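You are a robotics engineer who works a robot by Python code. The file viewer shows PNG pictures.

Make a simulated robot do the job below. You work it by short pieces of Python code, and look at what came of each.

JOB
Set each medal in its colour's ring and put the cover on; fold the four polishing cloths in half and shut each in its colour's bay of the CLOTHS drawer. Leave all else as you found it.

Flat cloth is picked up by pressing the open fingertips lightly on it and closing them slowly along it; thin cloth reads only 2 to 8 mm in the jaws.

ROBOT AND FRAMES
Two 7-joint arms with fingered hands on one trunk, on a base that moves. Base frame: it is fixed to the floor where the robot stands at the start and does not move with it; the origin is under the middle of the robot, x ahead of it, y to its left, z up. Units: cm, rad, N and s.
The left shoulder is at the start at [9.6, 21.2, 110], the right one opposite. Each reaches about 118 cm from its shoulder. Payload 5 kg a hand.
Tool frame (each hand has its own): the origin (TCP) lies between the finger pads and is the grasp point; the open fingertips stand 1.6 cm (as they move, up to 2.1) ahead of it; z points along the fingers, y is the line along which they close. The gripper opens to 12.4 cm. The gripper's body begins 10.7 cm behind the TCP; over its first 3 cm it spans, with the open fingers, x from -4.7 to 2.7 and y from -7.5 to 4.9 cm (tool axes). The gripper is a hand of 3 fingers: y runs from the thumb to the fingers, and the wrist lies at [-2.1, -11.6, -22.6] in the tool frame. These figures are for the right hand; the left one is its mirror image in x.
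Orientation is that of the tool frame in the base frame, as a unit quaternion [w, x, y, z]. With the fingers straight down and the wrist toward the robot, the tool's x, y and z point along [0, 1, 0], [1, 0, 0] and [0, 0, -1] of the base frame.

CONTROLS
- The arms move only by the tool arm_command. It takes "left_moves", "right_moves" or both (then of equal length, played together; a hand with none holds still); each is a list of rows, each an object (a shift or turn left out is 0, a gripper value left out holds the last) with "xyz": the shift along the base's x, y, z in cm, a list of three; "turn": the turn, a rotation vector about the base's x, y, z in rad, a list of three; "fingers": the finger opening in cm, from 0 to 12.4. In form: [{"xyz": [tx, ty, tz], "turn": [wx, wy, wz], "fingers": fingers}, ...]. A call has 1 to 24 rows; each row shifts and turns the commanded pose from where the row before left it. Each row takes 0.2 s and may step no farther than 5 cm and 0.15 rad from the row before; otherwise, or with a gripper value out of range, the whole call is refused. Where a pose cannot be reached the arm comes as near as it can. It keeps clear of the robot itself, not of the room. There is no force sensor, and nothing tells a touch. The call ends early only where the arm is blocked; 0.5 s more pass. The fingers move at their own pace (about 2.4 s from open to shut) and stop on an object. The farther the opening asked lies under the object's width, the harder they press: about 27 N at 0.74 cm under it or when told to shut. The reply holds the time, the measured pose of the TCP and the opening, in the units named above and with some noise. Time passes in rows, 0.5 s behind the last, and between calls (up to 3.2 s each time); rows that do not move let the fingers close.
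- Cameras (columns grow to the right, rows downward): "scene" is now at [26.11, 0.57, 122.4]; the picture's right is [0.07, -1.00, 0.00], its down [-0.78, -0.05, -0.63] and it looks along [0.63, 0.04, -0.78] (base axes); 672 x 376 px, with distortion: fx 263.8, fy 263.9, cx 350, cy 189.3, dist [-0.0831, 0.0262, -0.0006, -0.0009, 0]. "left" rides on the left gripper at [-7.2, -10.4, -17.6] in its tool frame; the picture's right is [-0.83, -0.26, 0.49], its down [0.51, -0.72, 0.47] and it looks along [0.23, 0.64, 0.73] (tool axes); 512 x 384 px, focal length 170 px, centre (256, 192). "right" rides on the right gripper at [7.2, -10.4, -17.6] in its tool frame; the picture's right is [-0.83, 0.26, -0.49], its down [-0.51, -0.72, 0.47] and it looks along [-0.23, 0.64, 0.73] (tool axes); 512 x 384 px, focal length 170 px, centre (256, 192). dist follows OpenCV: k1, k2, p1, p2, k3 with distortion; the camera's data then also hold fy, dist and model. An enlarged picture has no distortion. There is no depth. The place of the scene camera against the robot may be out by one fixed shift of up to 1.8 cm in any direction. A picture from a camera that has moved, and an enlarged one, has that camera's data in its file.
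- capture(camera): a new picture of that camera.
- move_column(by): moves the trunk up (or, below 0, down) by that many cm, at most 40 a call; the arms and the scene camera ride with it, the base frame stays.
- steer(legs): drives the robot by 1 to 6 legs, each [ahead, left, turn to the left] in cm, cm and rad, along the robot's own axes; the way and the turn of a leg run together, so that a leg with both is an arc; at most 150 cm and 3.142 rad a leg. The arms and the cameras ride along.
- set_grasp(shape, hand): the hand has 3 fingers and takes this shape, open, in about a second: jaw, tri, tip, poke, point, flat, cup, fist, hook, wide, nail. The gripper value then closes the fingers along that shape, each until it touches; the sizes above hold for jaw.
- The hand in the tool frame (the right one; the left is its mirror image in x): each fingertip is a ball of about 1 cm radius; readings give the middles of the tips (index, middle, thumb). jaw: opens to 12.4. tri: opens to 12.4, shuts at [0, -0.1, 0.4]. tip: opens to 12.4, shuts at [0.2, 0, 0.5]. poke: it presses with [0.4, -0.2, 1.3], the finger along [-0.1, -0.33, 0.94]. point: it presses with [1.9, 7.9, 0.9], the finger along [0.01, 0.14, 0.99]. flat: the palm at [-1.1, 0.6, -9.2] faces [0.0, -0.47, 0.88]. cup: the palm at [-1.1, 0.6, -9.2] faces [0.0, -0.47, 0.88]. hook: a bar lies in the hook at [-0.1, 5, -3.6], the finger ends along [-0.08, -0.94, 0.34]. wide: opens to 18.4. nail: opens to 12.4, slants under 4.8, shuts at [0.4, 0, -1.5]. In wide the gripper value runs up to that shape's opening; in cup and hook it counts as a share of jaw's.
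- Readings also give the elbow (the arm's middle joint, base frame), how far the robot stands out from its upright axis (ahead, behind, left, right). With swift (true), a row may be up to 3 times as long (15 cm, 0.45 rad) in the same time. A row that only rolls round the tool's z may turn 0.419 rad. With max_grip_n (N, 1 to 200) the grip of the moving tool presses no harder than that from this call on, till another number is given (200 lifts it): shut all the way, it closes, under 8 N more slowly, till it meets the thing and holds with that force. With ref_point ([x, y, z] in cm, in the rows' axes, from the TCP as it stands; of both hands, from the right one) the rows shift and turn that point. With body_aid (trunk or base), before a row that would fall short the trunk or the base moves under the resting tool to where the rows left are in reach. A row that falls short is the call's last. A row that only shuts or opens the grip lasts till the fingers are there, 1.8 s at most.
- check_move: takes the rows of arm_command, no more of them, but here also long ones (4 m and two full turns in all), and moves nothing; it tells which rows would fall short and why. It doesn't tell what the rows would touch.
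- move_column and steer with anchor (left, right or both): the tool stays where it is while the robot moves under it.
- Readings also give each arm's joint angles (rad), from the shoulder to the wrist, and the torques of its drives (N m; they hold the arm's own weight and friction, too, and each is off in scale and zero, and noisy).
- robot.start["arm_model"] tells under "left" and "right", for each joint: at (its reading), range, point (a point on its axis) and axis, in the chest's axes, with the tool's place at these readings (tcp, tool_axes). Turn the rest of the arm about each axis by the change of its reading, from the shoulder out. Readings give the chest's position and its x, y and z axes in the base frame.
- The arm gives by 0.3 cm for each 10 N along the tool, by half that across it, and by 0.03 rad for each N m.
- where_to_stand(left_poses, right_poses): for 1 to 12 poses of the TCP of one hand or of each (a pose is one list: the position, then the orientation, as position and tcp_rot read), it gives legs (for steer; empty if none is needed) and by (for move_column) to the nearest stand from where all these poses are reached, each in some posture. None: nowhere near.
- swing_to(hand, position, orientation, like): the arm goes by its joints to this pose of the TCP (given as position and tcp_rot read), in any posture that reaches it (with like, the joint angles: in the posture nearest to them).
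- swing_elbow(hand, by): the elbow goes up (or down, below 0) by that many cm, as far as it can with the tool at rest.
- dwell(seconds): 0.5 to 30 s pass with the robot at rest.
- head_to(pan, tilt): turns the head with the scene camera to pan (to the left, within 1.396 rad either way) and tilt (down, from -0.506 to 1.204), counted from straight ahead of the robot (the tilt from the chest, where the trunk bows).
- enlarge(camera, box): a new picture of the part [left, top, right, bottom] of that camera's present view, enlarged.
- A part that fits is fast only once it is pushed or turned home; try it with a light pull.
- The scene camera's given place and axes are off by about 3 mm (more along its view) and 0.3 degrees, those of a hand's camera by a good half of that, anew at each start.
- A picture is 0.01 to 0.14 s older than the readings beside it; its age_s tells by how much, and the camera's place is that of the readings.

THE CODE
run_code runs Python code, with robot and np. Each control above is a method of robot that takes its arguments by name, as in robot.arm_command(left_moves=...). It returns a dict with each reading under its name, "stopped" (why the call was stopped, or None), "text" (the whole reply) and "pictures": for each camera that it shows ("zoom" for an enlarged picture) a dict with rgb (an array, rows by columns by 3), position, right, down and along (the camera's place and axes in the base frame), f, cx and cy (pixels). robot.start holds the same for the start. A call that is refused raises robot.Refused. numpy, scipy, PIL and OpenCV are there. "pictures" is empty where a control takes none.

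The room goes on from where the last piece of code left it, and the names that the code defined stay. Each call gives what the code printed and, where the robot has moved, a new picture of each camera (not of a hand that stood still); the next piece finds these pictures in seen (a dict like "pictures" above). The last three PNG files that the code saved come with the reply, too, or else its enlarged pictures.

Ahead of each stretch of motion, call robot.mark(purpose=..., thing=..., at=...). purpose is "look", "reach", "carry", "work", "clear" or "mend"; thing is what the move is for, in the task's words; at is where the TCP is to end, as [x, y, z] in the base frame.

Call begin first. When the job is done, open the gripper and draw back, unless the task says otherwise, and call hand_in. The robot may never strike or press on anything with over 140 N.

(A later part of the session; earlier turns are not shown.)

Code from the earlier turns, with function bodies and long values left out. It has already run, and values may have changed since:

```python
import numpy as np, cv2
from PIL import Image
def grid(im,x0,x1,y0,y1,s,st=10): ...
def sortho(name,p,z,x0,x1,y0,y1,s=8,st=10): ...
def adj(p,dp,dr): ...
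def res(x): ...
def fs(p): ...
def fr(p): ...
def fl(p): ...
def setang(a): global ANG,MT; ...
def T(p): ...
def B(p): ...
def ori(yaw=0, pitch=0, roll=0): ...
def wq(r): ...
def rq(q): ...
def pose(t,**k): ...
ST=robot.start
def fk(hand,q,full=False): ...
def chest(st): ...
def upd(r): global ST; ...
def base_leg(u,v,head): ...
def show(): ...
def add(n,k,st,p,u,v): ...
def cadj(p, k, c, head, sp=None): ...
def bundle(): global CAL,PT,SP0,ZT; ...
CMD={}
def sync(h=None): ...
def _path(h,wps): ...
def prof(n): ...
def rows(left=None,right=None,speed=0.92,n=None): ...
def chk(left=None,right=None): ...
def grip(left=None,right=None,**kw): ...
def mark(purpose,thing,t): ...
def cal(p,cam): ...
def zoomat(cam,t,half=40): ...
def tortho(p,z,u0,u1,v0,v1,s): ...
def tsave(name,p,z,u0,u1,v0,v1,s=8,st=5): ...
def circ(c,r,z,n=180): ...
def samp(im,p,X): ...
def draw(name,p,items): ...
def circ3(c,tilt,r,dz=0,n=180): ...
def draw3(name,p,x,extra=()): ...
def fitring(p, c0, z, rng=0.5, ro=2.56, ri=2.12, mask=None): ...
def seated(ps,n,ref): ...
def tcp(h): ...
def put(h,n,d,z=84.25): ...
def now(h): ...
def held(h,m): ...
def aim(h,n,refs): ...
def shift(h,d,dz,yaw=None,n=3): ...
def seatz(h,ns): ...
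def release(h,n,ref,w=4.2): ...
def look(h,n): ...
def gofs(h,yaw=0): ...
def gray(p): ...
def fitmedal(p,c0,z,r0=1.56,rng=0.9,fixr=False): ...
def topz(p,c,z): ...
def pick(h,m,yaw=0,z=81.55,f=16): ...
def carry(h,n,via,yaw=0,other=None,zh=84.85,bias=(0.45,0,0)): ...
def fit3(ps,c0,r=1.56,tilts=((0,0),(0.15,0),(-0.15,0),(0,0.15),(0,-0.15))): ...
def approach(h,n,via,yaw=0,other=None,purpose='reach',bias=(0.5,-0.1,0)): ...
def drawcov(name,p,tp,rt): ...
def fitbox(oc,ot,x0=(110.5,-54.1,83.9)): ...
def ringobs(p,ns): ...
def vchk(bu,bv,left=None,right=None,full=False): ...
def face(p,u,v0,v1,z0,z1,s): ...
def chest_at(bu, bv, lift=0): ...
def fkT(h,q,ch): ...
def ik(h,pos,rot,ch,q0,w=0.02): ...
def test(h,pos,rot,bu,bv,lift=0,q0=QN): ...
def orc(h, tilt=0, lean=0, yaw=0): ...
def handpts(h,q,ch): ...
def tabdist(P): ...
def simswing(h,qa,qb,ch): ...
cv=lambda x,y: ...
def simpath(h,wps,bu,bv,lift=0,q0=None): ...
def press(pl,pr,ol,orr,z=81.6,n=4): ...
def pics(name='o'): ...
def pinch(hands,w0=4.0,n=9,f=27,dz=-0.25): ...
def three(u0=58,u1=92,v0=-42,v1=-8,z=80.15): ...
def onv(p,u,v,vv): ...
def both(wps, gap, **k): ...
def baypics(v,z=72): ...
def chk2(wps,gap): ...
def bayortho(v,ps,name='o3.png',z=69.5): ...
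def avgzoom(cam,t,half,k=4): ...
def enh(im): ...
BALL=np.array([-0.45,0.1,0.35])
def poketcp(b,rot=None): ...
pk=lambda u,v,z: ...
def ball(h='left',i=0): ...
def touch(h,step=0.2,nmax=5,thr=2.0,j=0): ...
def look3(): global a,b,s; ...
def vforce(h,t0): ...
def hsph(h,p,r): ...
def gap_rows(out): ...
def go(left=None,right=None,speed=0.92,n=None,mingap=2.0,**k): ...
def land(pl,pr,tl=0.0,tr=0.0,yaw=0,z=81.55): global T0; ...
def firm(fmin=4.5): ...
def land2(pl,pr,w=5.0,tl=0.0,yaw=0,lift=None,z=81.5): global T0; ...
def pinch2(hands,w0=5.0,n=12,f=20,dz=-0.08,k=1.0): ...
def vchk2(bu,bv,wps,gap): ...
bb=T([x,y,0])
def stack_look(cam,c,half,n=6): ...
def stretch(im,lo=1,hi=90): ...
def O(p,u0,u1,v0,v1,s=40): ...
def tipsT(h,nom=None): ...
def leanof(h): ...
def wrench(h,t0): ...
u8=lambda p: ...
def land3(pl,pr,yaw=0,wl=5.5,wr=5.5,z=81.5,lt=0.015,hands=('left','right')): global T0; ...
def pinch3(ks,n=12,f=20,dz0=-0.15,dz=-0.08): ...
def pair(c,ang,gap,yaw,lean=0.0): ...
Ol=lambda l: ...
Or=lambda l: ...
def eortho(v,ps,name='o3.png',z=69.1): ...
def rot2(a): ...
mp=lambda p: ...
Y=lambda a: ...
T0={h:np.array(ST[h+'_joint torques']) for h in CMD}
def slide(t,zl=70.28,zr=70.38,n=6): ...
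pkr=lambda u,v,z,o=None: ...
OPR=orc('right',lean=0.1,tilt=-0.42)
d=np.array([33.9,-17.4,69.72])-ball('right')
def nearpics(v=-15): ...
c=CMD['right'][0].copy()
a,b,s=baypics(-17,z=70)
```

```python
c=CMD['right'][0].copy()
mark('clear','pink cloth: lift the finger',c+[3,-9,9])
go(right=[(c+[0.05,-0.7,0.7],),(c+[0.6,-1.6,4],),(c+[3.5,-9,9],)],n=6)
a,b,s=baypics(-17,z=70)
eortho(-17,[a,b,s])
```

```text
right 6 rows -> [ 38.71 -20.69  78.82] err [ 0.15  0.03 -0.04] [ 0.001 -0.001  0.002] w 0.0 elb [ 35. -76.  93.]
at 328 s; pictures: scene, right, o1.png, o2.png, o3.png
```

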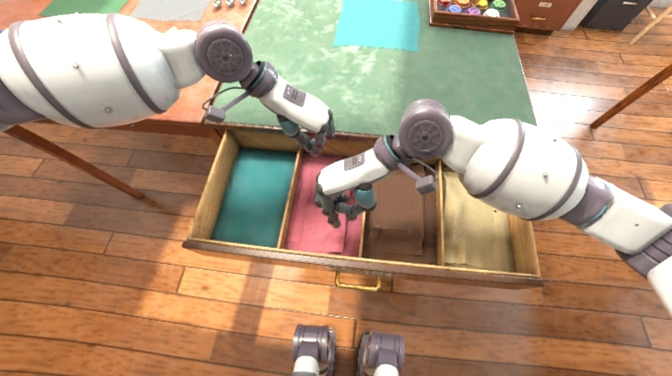

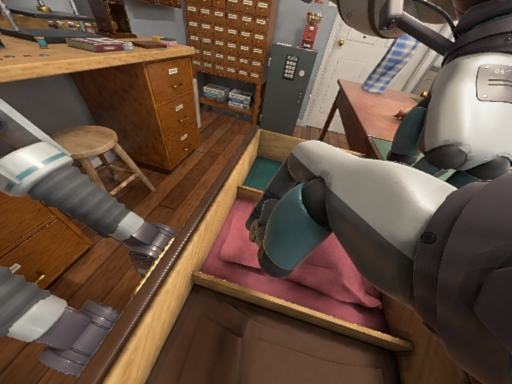

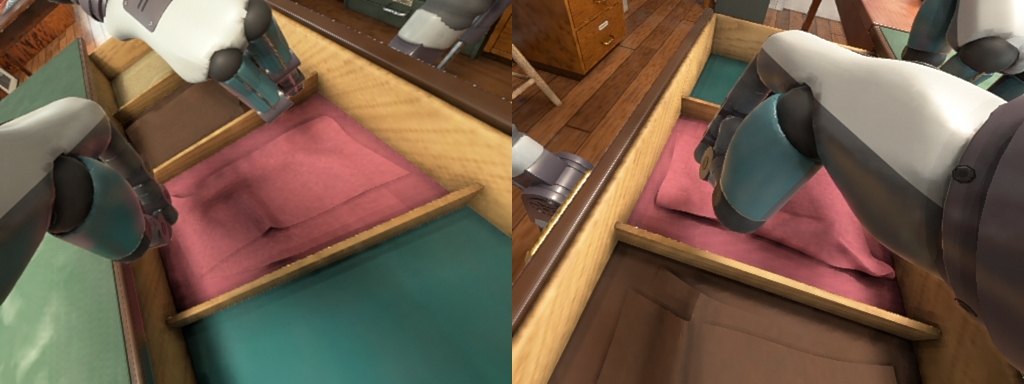

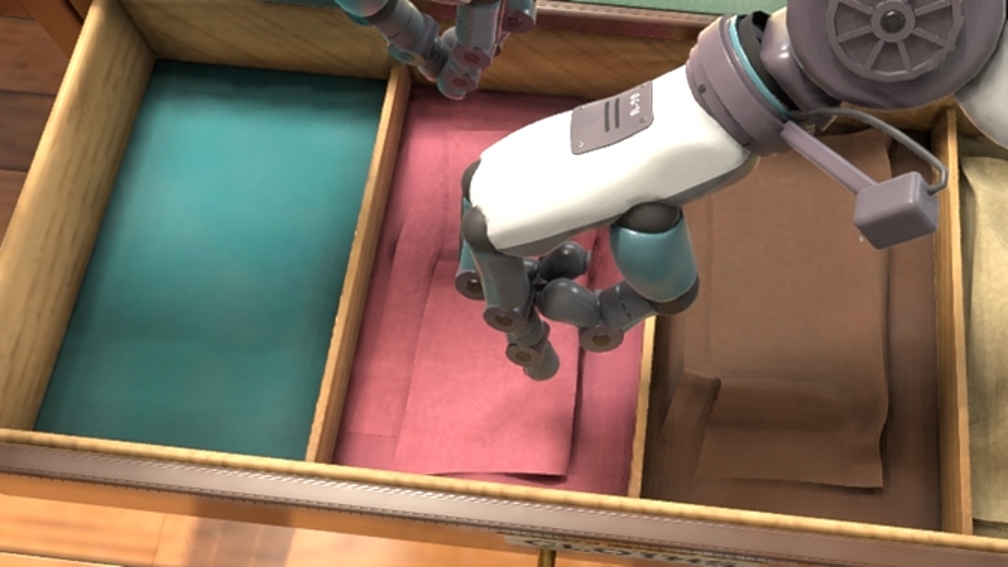

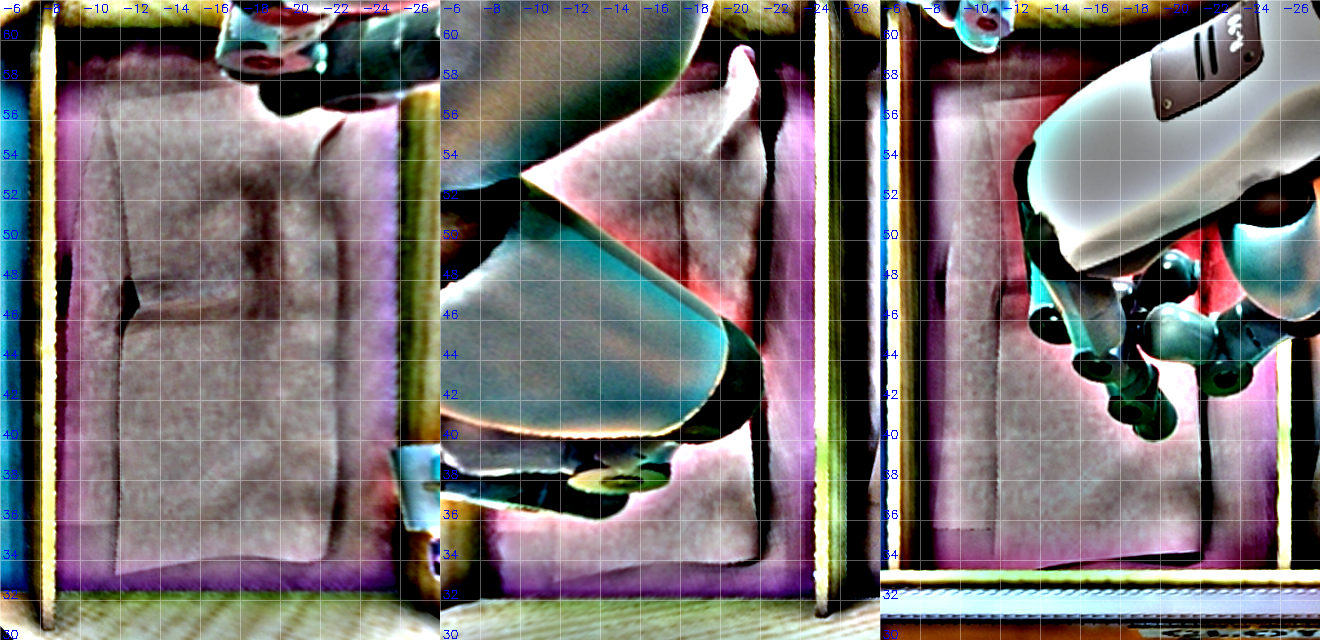

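```python
OPR=orc('right',lean=0.5,tilt=-0.38)
BR=np.array([0.45,0.1,0.38])
print(vchk(bb[0],bb[1],right=[(pkr(35.2,-13.3,74),OPR),(pkr(34.1,-13.3,69.6),OPR),(pkr(34.3,-10.8,69.6),OPR)]))
print(simpath('right',[(pkr(35.2,-13.3,74),OPR),(pkr(34.1,-13.3,69.6),OPR),(pkr(34.3,-10.8,69.6),OPR)],bb[0],bb[1]))
for nm,l in{'knuckle':[-1.5,5.2,-4],'thumb base':[1,-6.9,-7],'thumbk':[3,-2,-5],'cam':[8,-11.5,-17.6],'wrist':[-2.1,-11.6,-22.6]}.items():print(nm,(pkr(34.1,-13.3,69.9)+T(OPR.apply(l))).round(1))
```

```text
every row is in reach
   right [ 35.8 -13.5  74.1] err 0.0 [ 0.78  0.57 -0.94  2.08  1.54 -0.99 -0.71] elb [ 23. -71.  82.]
   right [ 34.7 -13.5  69.7] err 0.0 [ 0.73  0.55 -0.95  2.02  1.54 -0.97 -0.81] elb [ 21. -70.  81.]
   right [ 34.9 -11.   69.7] err 0.0 [ 0.76  0.51 -0.99  2.    1.51 -0.95 -0.78] elb [ 22. -68.  80.]
None
knuckle [ 37.5 -10.4  75.3]
thumb base [ 36.3 -22.8  72.7]
thumbk [ 33.7 -18.   74.1]
cam [ 33.8 -32.8  81.4]
wrist [ 45.  -33.3  82.2]
at 330 s; pictures: scene
```

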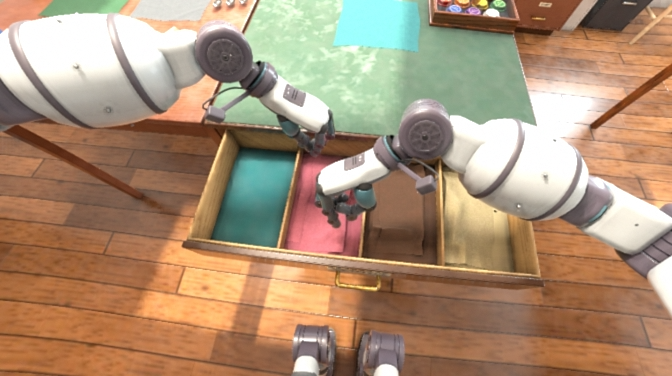

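```python
OP=orc('left',lean=-0.15,tilt=-0.38)
pk=lambda u,v,z,o=None:np.array([u,v,z])-T((o or OP).apply(BALL))
LW=[([45,-13,80],OP),(pk(35.2,-13.0,75),OP),(pk(34.1,-13.0,69.6),OP),(pk(34.3,-10.5,69.6),OP),(pk(35,-12,75),OP),(pk(36,-30.6,75),OP),(pk(35.8,-30.6,69.6),OP),(pk(36,-28.6,69.6),OP)]
RW=[([45,-30,84],orc('right',tilt=-0.2)),([58,-46,89],orc('right'))]
print(vchk(bb[0],bb[1],left=LW,right=RW+[RW[-1]]*6))
simpath('left',LW,bb[0],bb[1])
for nm,l in{'knuckle':[2.8,4.2,-2.3],'thumb base':[-1,-6.9,-7],'thumbk':[-3,-2,-5],'idxk':[-2,1.5,-2.2],'cam':[-8,-11.5,-17.6],'wrist':[2.1,-11.6,-22.6]}.items():print(nm,(pk(34.1,-13.0,69.9)+T(OP.apply(l))).round(1))
```

```text
every row is in reach
   left [ 45 -13  80] err 0.0 [ 0.87  0.91 -0.64  2.1   1.75 -1.36 -0.68] elb [23. 31. 94.]
   left [ 35.7 -12.9  75.1] err 0.0 [ 0.74  1.07 -0.77  2.24  1.69 -1.14 -0.73] elb [18. 35. 97.]
   left [ 34.6 -12.9  69.7] err 0.0 [ 0.7   1.04 -0.82  2.17  1.65 -1.09 -0.81] elb [17. 35. 96.]
   left [ 34.8 -10.4  69.7] err 0.0 [ 0.66  1.08 -0.77  2.16  1.69 -1.1  -0.87] elb [16. 36. 97.]
   left [ 35.5 -11.9  75.1] err 0.0 [ 0.73  1.09 -0.75  2.24  1.71 -1.13 -0.76] elb [17. 36. 98.]
   left [ 36.5 -30.5  75.1] err 0.0 [ 1.    0.72 -1.07  2.2   1.41 -1.11 -0.37] elb [29. 24. 89.]
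   left [ 36.3 -30.5  69.7] err 0.0 [ 0.94  0.71 -1.1   2.12  1.39 -1.07 -0.46] elb [27. 24. 87.]
   left [ 36.5 -28.5  69.7] err 0.0 [ 0.92  0.75 -1.06  2.13  1.42 -1.08 -0.5 ] elb [26. 25. 88.]
knuckle [ 38.1 -16.9  71.8]
thumb base [36.3 -5.  75.8]
thumbk [ 33.7 -10.   75.4]
idxk [ 33.6 -13.9  73. ]
cam [33.7  1.4 87.4]
wrist [45.   1.6 88.3]
at 332 s; pictures: scene
```

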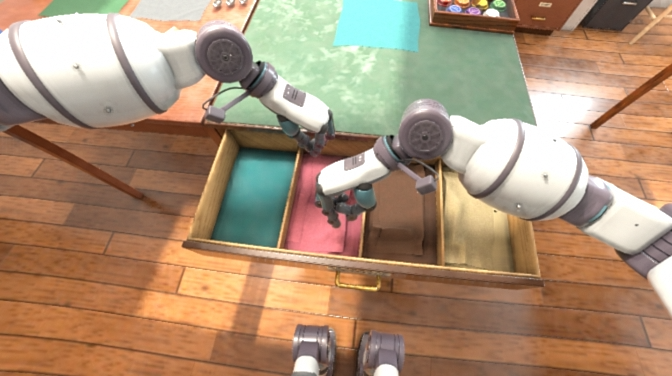

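```python
mark('mend','pink cloth: left finger to its top corner',pk(34.1,-13.0,69.9))
go(left=[([54,-12.5,81],None),([47,-12.5,80.5],orc('left',lean=-0.1,tilt=-0.2))],right=RW,speed=0.8)
upd(robot.set_grasp(shape='poke',hand='left'));CMD['left'][2]=ST['left_grip_width'];print(ST['left_shape'],ST['left_grip_width'],ST['left_fingertips'])
go(left=[(pk(36,-13.0,76),OP),(pk(34.6,-13.0,73),OP),(pk(34.2,-13.0,71.0),OP)],n=7)
T0['left']=np.array(ST['left_joint torques']);print(ball().round(2),ST['left_fingertips'])
def nearpics(v=-15):
    a=zoomat('left',[35,v,70],40);b=zoomat('right',[35,v,70],24);s=zoomat('scene',[37,v,70],30)
    Image.fromarray(np.clip(np.hstack([a['rgb'],b['rgb']])*1.3,0,255).astype(np.uint8)).save('o1.png');Image.fromarray(s['rgb']).save('o2.png')
    Image.fromarray(np.hstack([grid(enh(tortho(p,69.0,31,41,v-6,v+6,36)),31,41,v-6,v+6,36,1) for p in (a,b,s)])).save('o3.png')
nearpics(-13)
```

```text
left 10 rows -> [ 46.94 -12.4   80.33] err [-0.06  0.1  -0.17] [-0.008  0.003  0.002] w 0.0 elb [ 29.  37. 109.]
right 10 rows -> [ 58.25 -45.95  88.93] err [ 0.25  0.05 -0.07] [-0.003  0.005 -0.001] w 0.0 elb [ 29. -88. 107.]
poke 0.0 [[-0.31, 0.67, 0.64], [1.25, -0.48, -5.52], [-1.63, -0.05, -4.3]]
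left 7 rows -> [ 34.44 -12.76  71.21] err [-0.3   0.12  0.07] [-0.006  0.003  0.002] w 0.0 elb [ 25.  38. 106.]
[ 34.01 -12.94  71.  ] [[-0.4, 0.25, 0.4], [1.21, -0.39, -5.71], [-0.83, -0.43, -4.93]]
at 338 s; pictures: scene, right, left, o1.png, o2.png, o3.png
```

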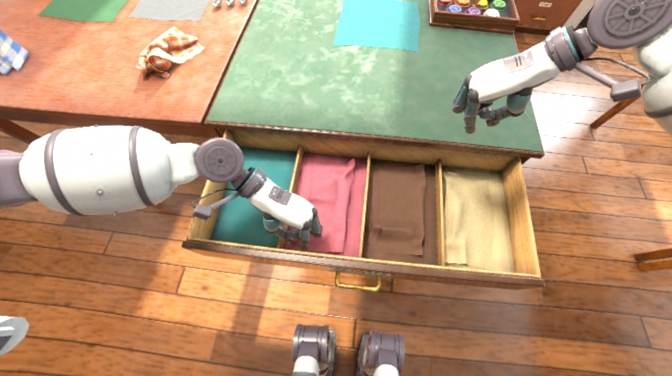

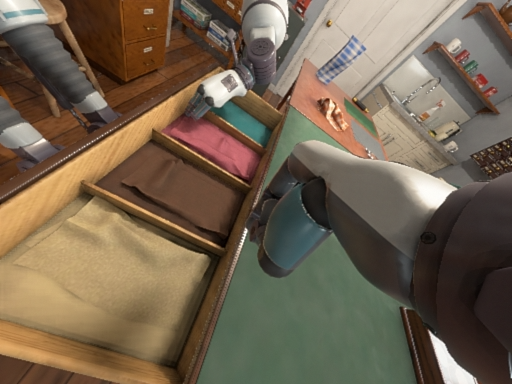

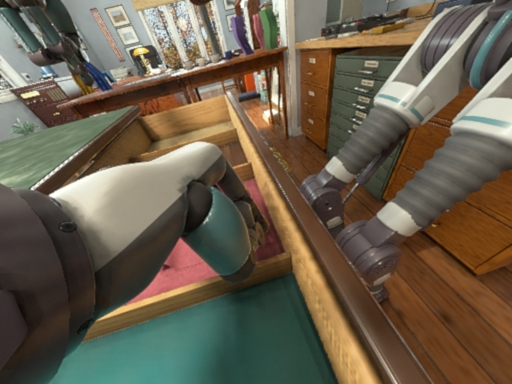

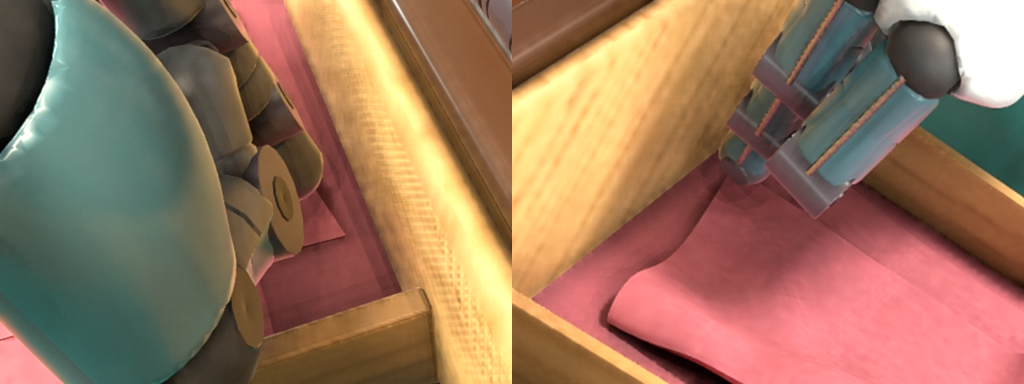

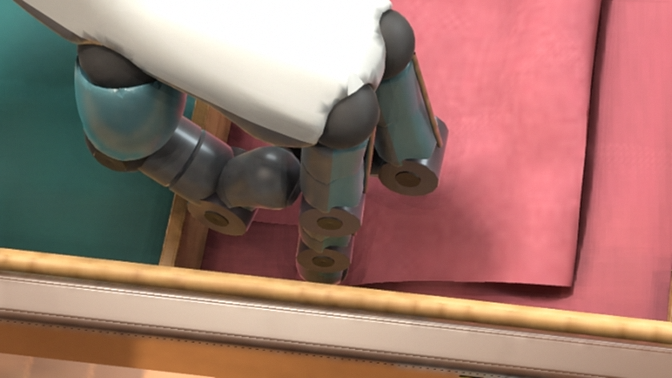

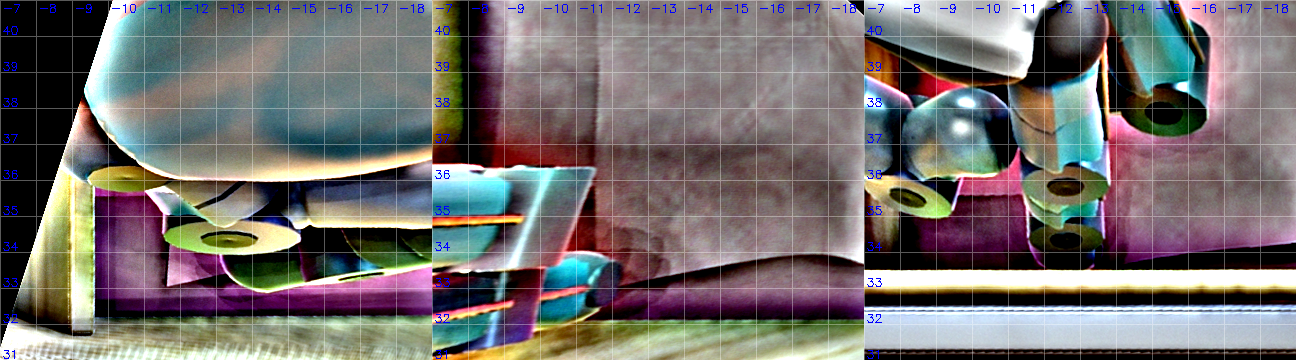

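```python
d=np.array([34.05,-12.9,69.68])-ball();c=CMD['left'][0].copy()
go(left=[(c+d,)],n=3);print(ball().round(2),wrench('left',T0['left'])[0],ST['left_fingertips'])
if wrench('left',T0['left'])[0][2]<4:
    go(left=[(CMD['left'][0]+[0,0,-0.18],)],n=1);print(ball().round(2),wrench('left',T0['left'])[0],ST['left_fingertips'])
c=CMD['left'][0].copy()
go(left=[(c+[0.25,2.5,0.05],)],n=6);print(ball().round(2),wrench('left',T0['left'])[0],ST['left_fingertips'])
nearpics(-13)
```

```text
left 3 rows -> [ 34.57 -12.81  70.11] err [-0.22  0.04  0.29] [-0.008  0.004  0.002] w 0.0 elb [ 25.  38. 106.]
[ 34.05 -12.86  69.98] [1.4 0.1 8.2] [[-0.44, 0.09, 0.38], [1.21, -0.39, -5.71], [-0.83, -0.43, -4.93]]
left 6 rows -> [ 34.94 -10.71  70.46] err [-0.1  -0.37  0.59] [ 0.015 -0.003 -0.002] w 0.0 elb [ 24.  38. 107.]
[ 34.36 -10.96  70.43] [ 0.3 -7.8 19.9] [[-0.41, 0.37, 0.49], [1.21, -0.39, -5.71], [-0.92, -0.23, -5.12]]
at 340 s; pictures: scene, left, o1.png, o2.png, o3.png
```

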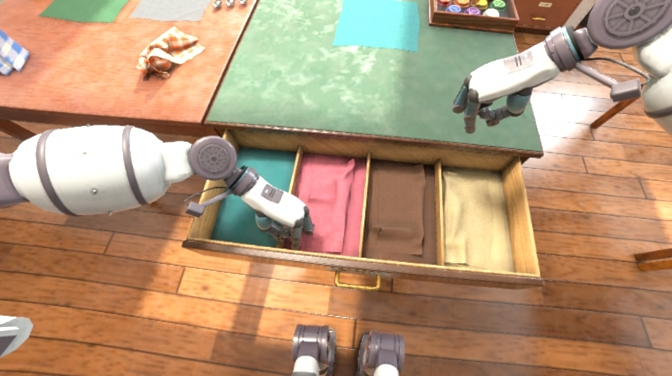

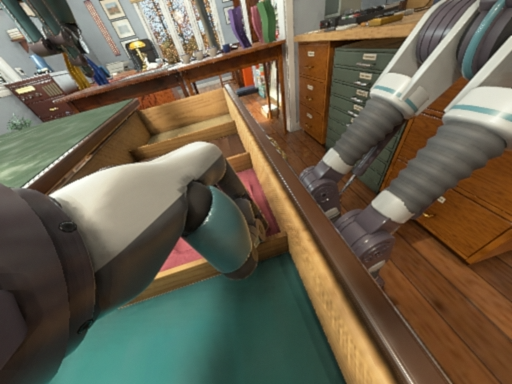

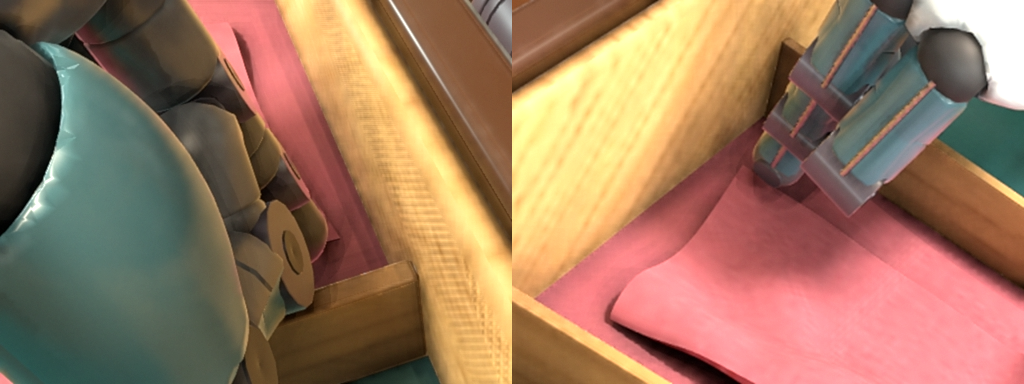

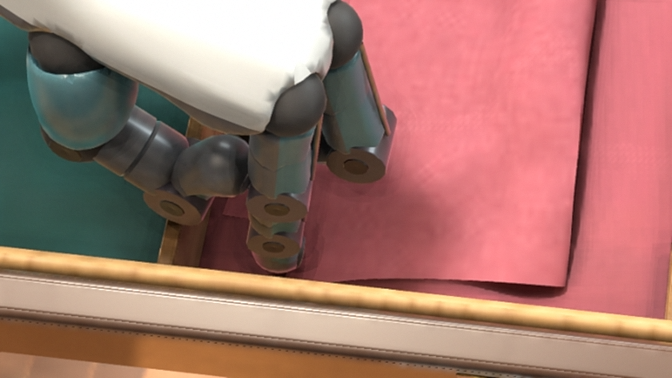

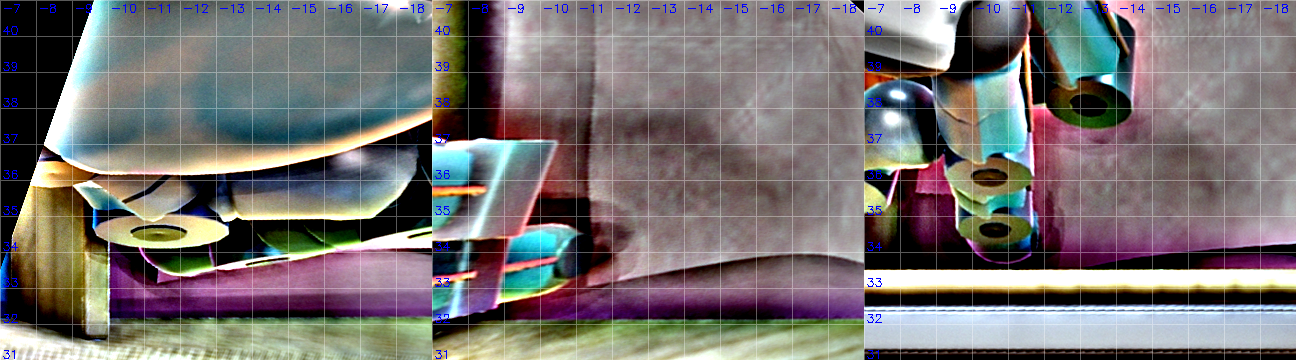

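```python
OP=orc('left',lean=0.12,tilt=-0.31)
print(vchk(bb[0],bb[1],left=[(pk(34.2,-12.5,71.3),OP),(pk(34.1,-12.5,69.6),OP),(pk(34.3,-10.2,69.6),OP)]))
go(left=[(CMD['left'][0]+[0,-0.5,1.3],),(pk(34.3,-12.5,71.0),OP)],n=4)
T0['left']=np.array(ST['left_joint torques']);print(ball().round(2),ST['left_fingertips'])
d=np.array([34.05,-12.5,69.66])-ball();c=CMD['left'][0].copy()
go(left=[(c+d,)],n=3);print(ball().round(2),wrench('left',T0['left'])[0],ST['left_fingertips'])
nearpics(-13)
```

```text
every row is in reach
left 4 rows -> [ 34.72 -12.32  71.17] err [-0.12  0.11 -0.04] [-0.003 -0.002 -0.001] w 0.0 elb [ 29.  36. 106.]
[ 34.25 -12.31  70.97] [[-0.35, 0.1, 0.46], [1.21, -0.39, -5.71], [-0.78, -0.5, -5.03]]
left 3 rows -> [ 34.5  -12.57  70.09] err [-0.14  0.04  0.2 ] [-0.005  0.    -0.003] w 0.0 elb [ 29.  36. 105.]
[ 33.85 -12.53  70.09] [-0.7 -1.8  5.2] [[-0.61, -0.04, 0.3], [1.21, -0.39, -5.71], [-0.87, -0.54, -5.02]]
at 343 s; pictures: scene, left, o1.png, o2.png, o3.png
```

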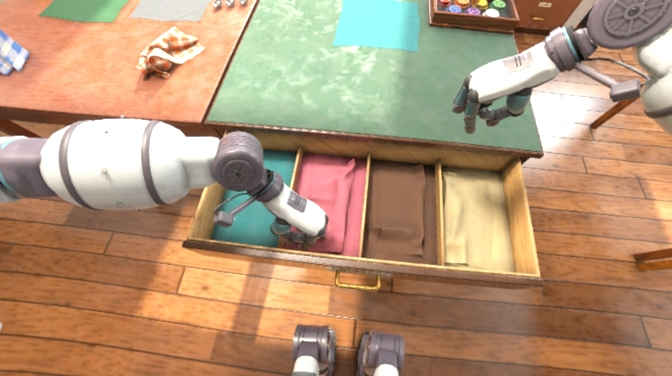

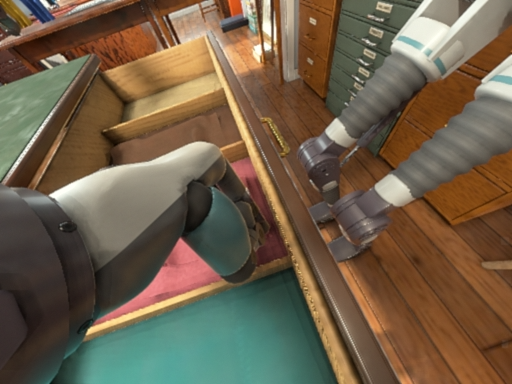

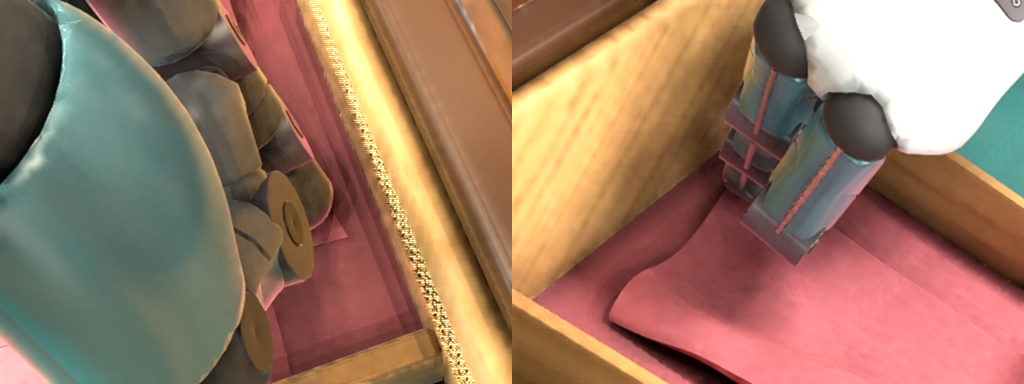

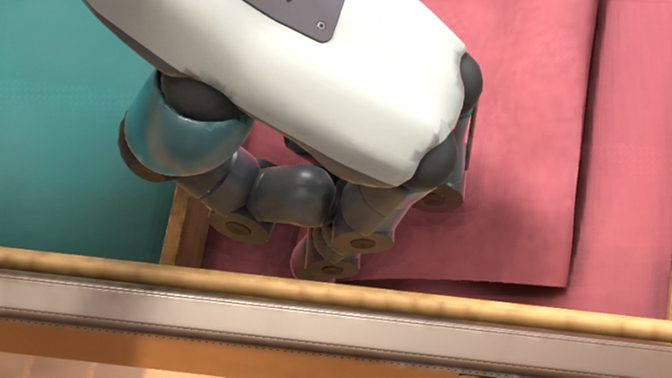

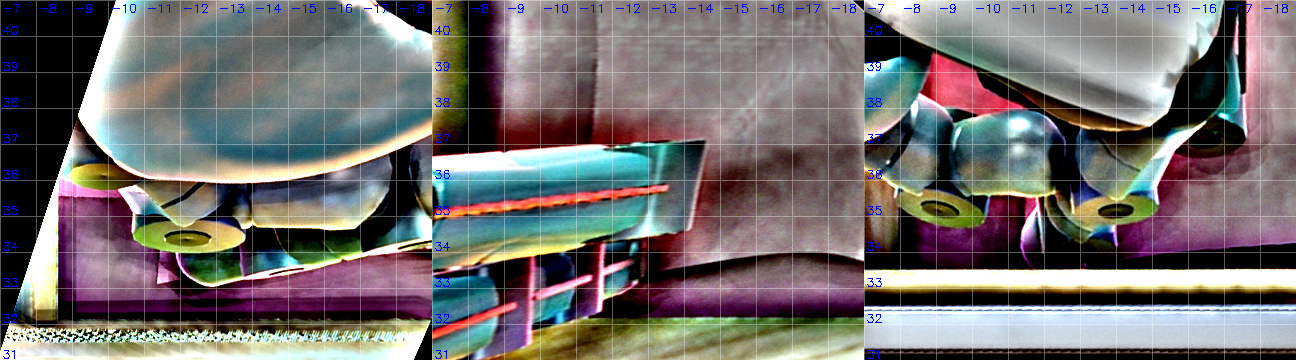

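```python
c=CMD['left'][0].copy()
go(left=[(c+[0.05,0.1,-0.12],),(c+[0.4,2.3,-0.12],)],n=6);print(ball().round(2),wrench('left',T0['left'])[0],ST['left_fingertips'])
nearpics(-13)
```

```text
left 6 rows -> [ 34.83 -10.74  70.27] err [-0.21 -0.42  0.5 ] [-0.011 -0.001 -0.   ] w 0.0 elb [ 27.  37. 106.]
[ 34.3  -10.83  69.89] [-0.6 -8.5 13. ] [[-0.41, 0.23, 0.41], [1.21, -0.39, -5.71], [-0.83, -0.42, -5.03]]
at 344 s; pictures: scene, left, o1.png, o2.png, o3.png
```

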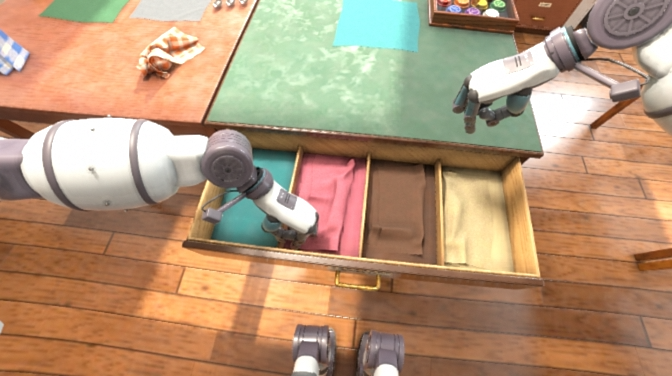

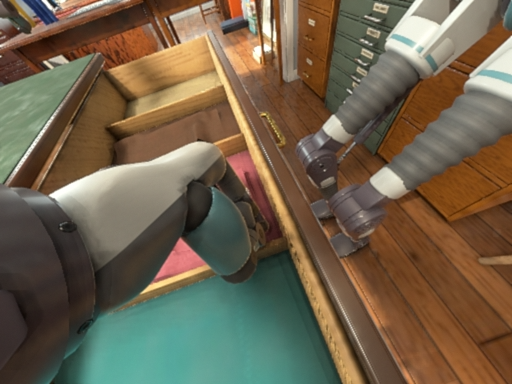

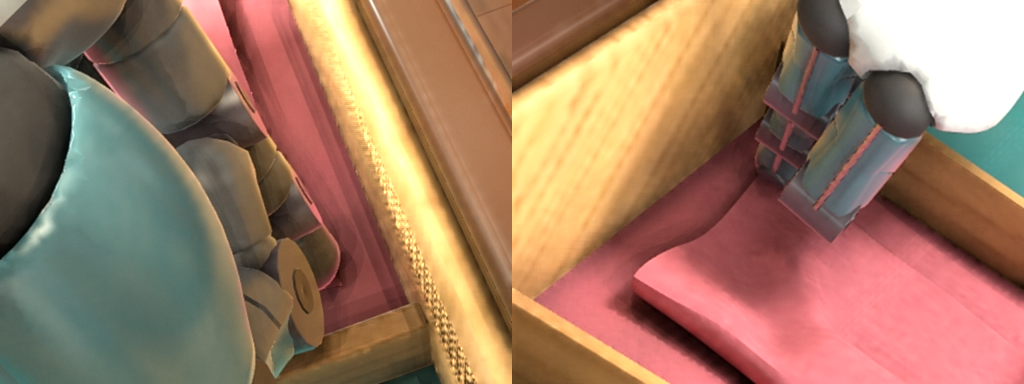

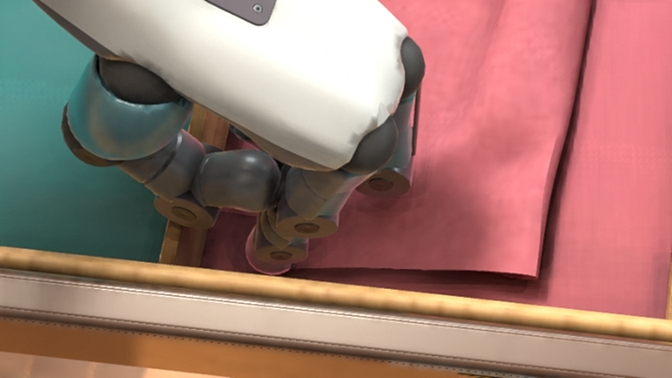

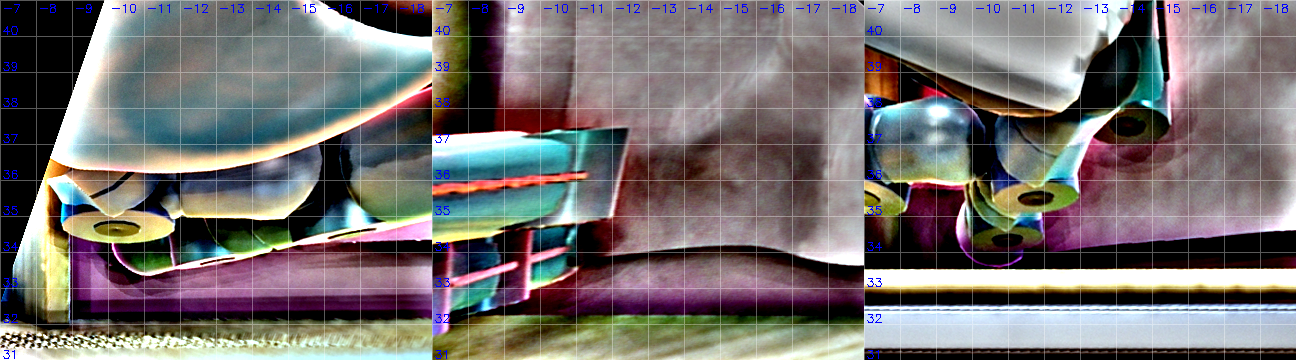

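```python
OP=orc('left',lean=0.18,tilt=-0.2)
c=CMD['left'][0].copy()
mark('mend','brown cloth: finger to its top corner',pk(35.7,-30.6,69.9))
go(left=[(c+[0,-0.5,1.2],),(c+[1.0,-2,5.5],),(pk(36.2,-27,76),OP),(pk(35.9,-30.6,73.5),OP),(pk(35.8,-30.6,71.1),OP)],speed=0.7)
T0['left']=np.array(ST['left_joint torques']);print(ball().round(2),ST['left_fingertips'])
def nearpics(v=-15,u0=32):
    a=zoomat('left',[36,v,70],40);b=zoomat('right',[36,v,70],28);s=zoomat('scene',[37,v,70],30)
    Image.fromarray(np.clip(np.hstack([a['rgb'],b['rgb']])*1.5,0,255).astype(np.uint8)).save('o1.png')
    Image.fromarray(np.hstack([grid(enh(tortho(p,69.0,u0,u0+10,v-6,v+6,36)),u0,u0+10,v-6,v+6,36,1) for p in (a,b,s)])).save('o3.png')
nearpics(-30)
b=zoomat('right',[46,-16,70],55);s=zoomat('scene',[46,-16,70],65)
Image.fromarray(np.hstack([grid(enh(tortho(p,69.1,30,62,-28,-6,20)),30,62,-28,-6,20,2) for p in(b,s)])).save('o2.png')
```

```text
left 10 rows -> [ 36.12 -30.57  71.37] err [-0.19 -0.02  0.  ] [-0.007 -0.002 -0.002] w 0.0 elb [41. 21. 97.]
[ 35.69 -30.65  71.01] [[-0.47, 0.11, 0.45], [1.21, -0.39, -5.71], [-0.85, -0.54, -5.0]]
at 347 s; pictures: scene, left, o1.png, o3.png, o2.png
```

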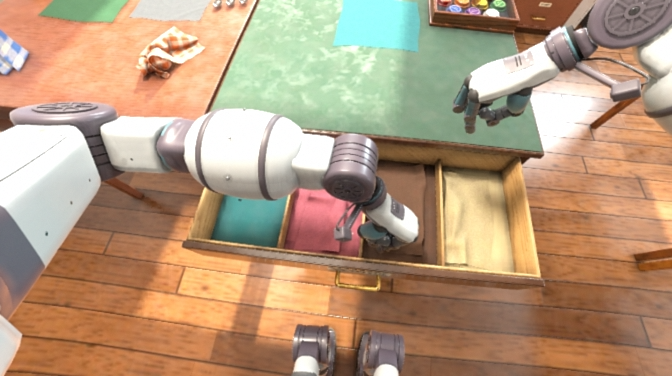

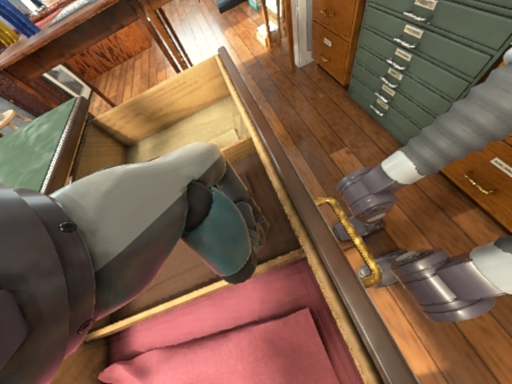

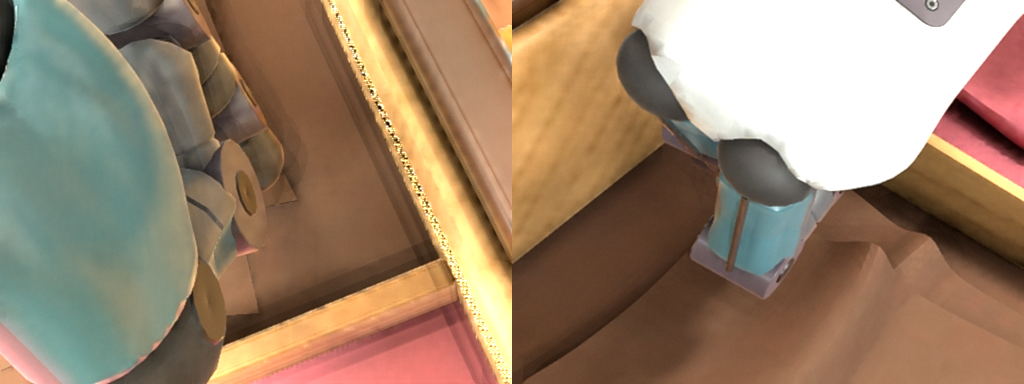

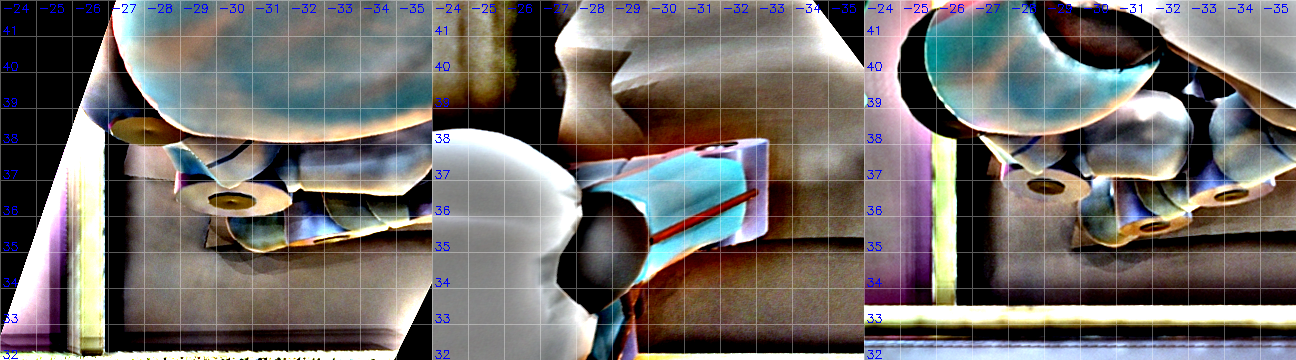

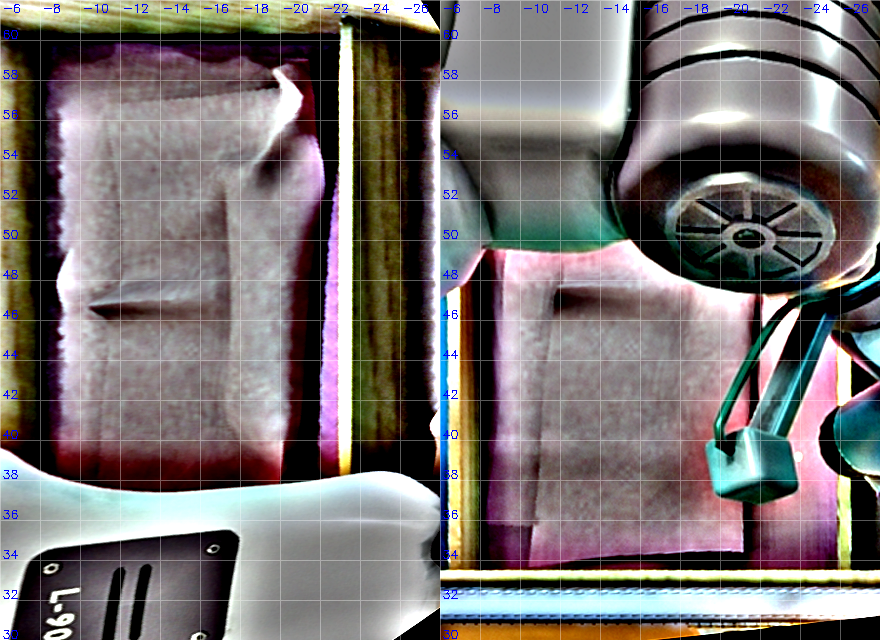

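```python
d=np.array([35.8,-30.6,69.62])-ball();c=CMD['left'][0].copy()
go(left=[(c+d,)],n=3);print(ball().round(2),wrench('left',T0['left'])[0],ST['left_fingertips'])
if wrench('left',T0['left'])[0][2]<5:
    go(left=[(CMD['left'][0]+[0,0,-0.15],)],n=1);print(ball().round(2),wrench('left',T0['left'])[0],ST['left_fingertips'])
c=CMD['left'][0].copy()
go(left=[(c+[0.35,2.2,0.0],)],n=6);print(ball().round(2),wrench('left',T0['left'])[0],ST['left_fingertips'])
nearpics(-30)
```

```text
left 3 rows -> [ 36.11 -30.71  70.25] err [-0.31 -0.21  0.28] [-0.009  0.001 -0.002] w 0.0 elb [41. 21. 97.]
[ 35.57 -30.54  69.99] [-0.2 -1.1  9.3] [[-0.49, -0.07, 0.43], [1.21, -0.39, -5.71], [-0.85, -0.54, -5.0]]
left 6 rows -> [ 36.51 -28.41  70.15] err [-0.26 -0.12  0.18] [-0.01   0.001  0.   ] w 0.0 elb [40. 24. 98.]
[ 35.97 -28.19  69.95] [-0.2 -1.3  5. ] [[-0.41, 0.05, 0.39], [1.21, -0.39, -5.71], [-0.85, -0.54, -5.0]]
at 350 s; pictures: scene, left, o1.png, o3.png
```

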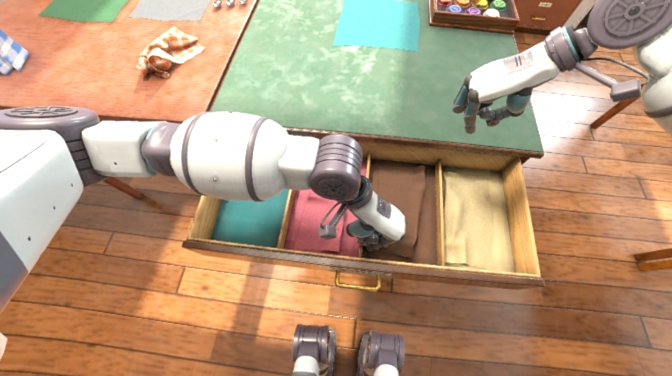

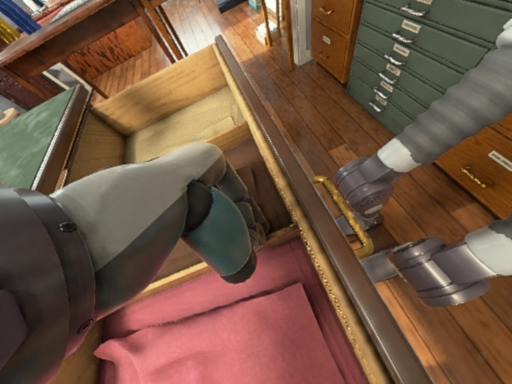

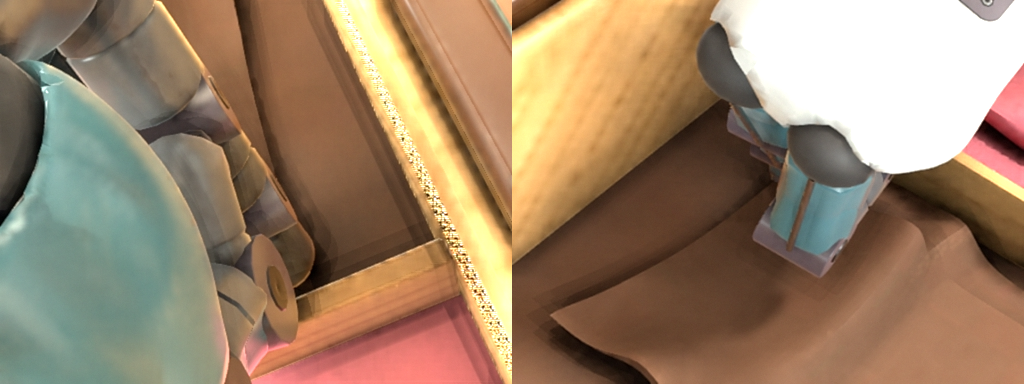

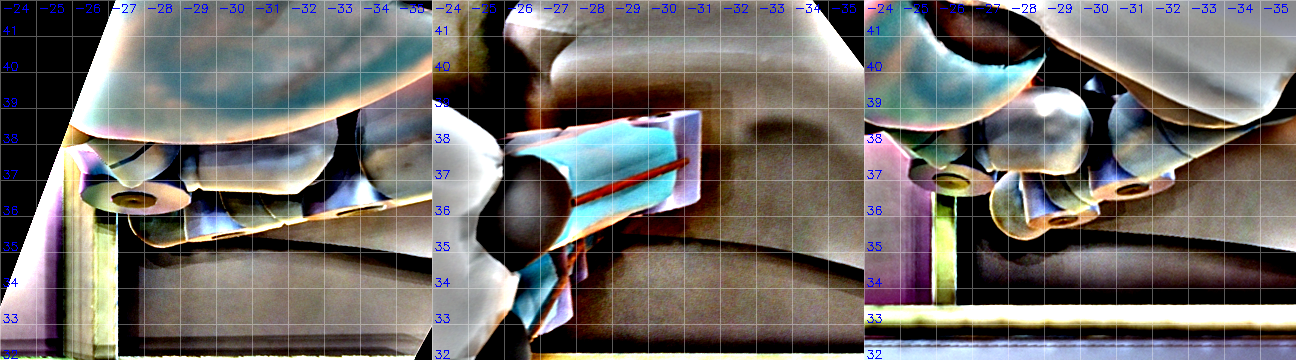

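```python
c=CMD['left'][0].copy()
mark('clear','brown cloth: lift the finger',[40,-13,80])
go(left=[(c+[0,-0.3,1.2],),(c+[0.8,0,5.5],),([39,-12.5,80],OP)],speed=0.75)
a=zoomat('left',[42,-12,69],120);b=zoomat('right',[46,-28,70],80);s=zoomat('scene',[46,-24,70],70)
Image.fromarray(np.hstack([grid(enh(tortho(p,69.1,30,62,-46,-6,16)),30,62,-46,-6,16,2) for p in(b,s)])).save('o2.png')
s2=stack_look('scene',[38,-32,69],25,3);b2=stack_look('right',[38,-32,69],30,3);a2=stack_look('left',[35,-11,69],45,3)
Image.fromarray(np.hstack([O(s2,32,43,-38,-25,36),O(b2,32,43,-38,-25,36),O(a2,32,43,-19,-6,36)])).save('o3.png')
```

```text
left 8 rows -> [ 38.9  -12.26  79.96] err [-0.1   0.24 -0.04] [-0.008  0.001 -0.   ] w 0.0 elb [ 30.  37. 110.]
at 352 s; pictures: scene, left, o2.png, o3.png
```

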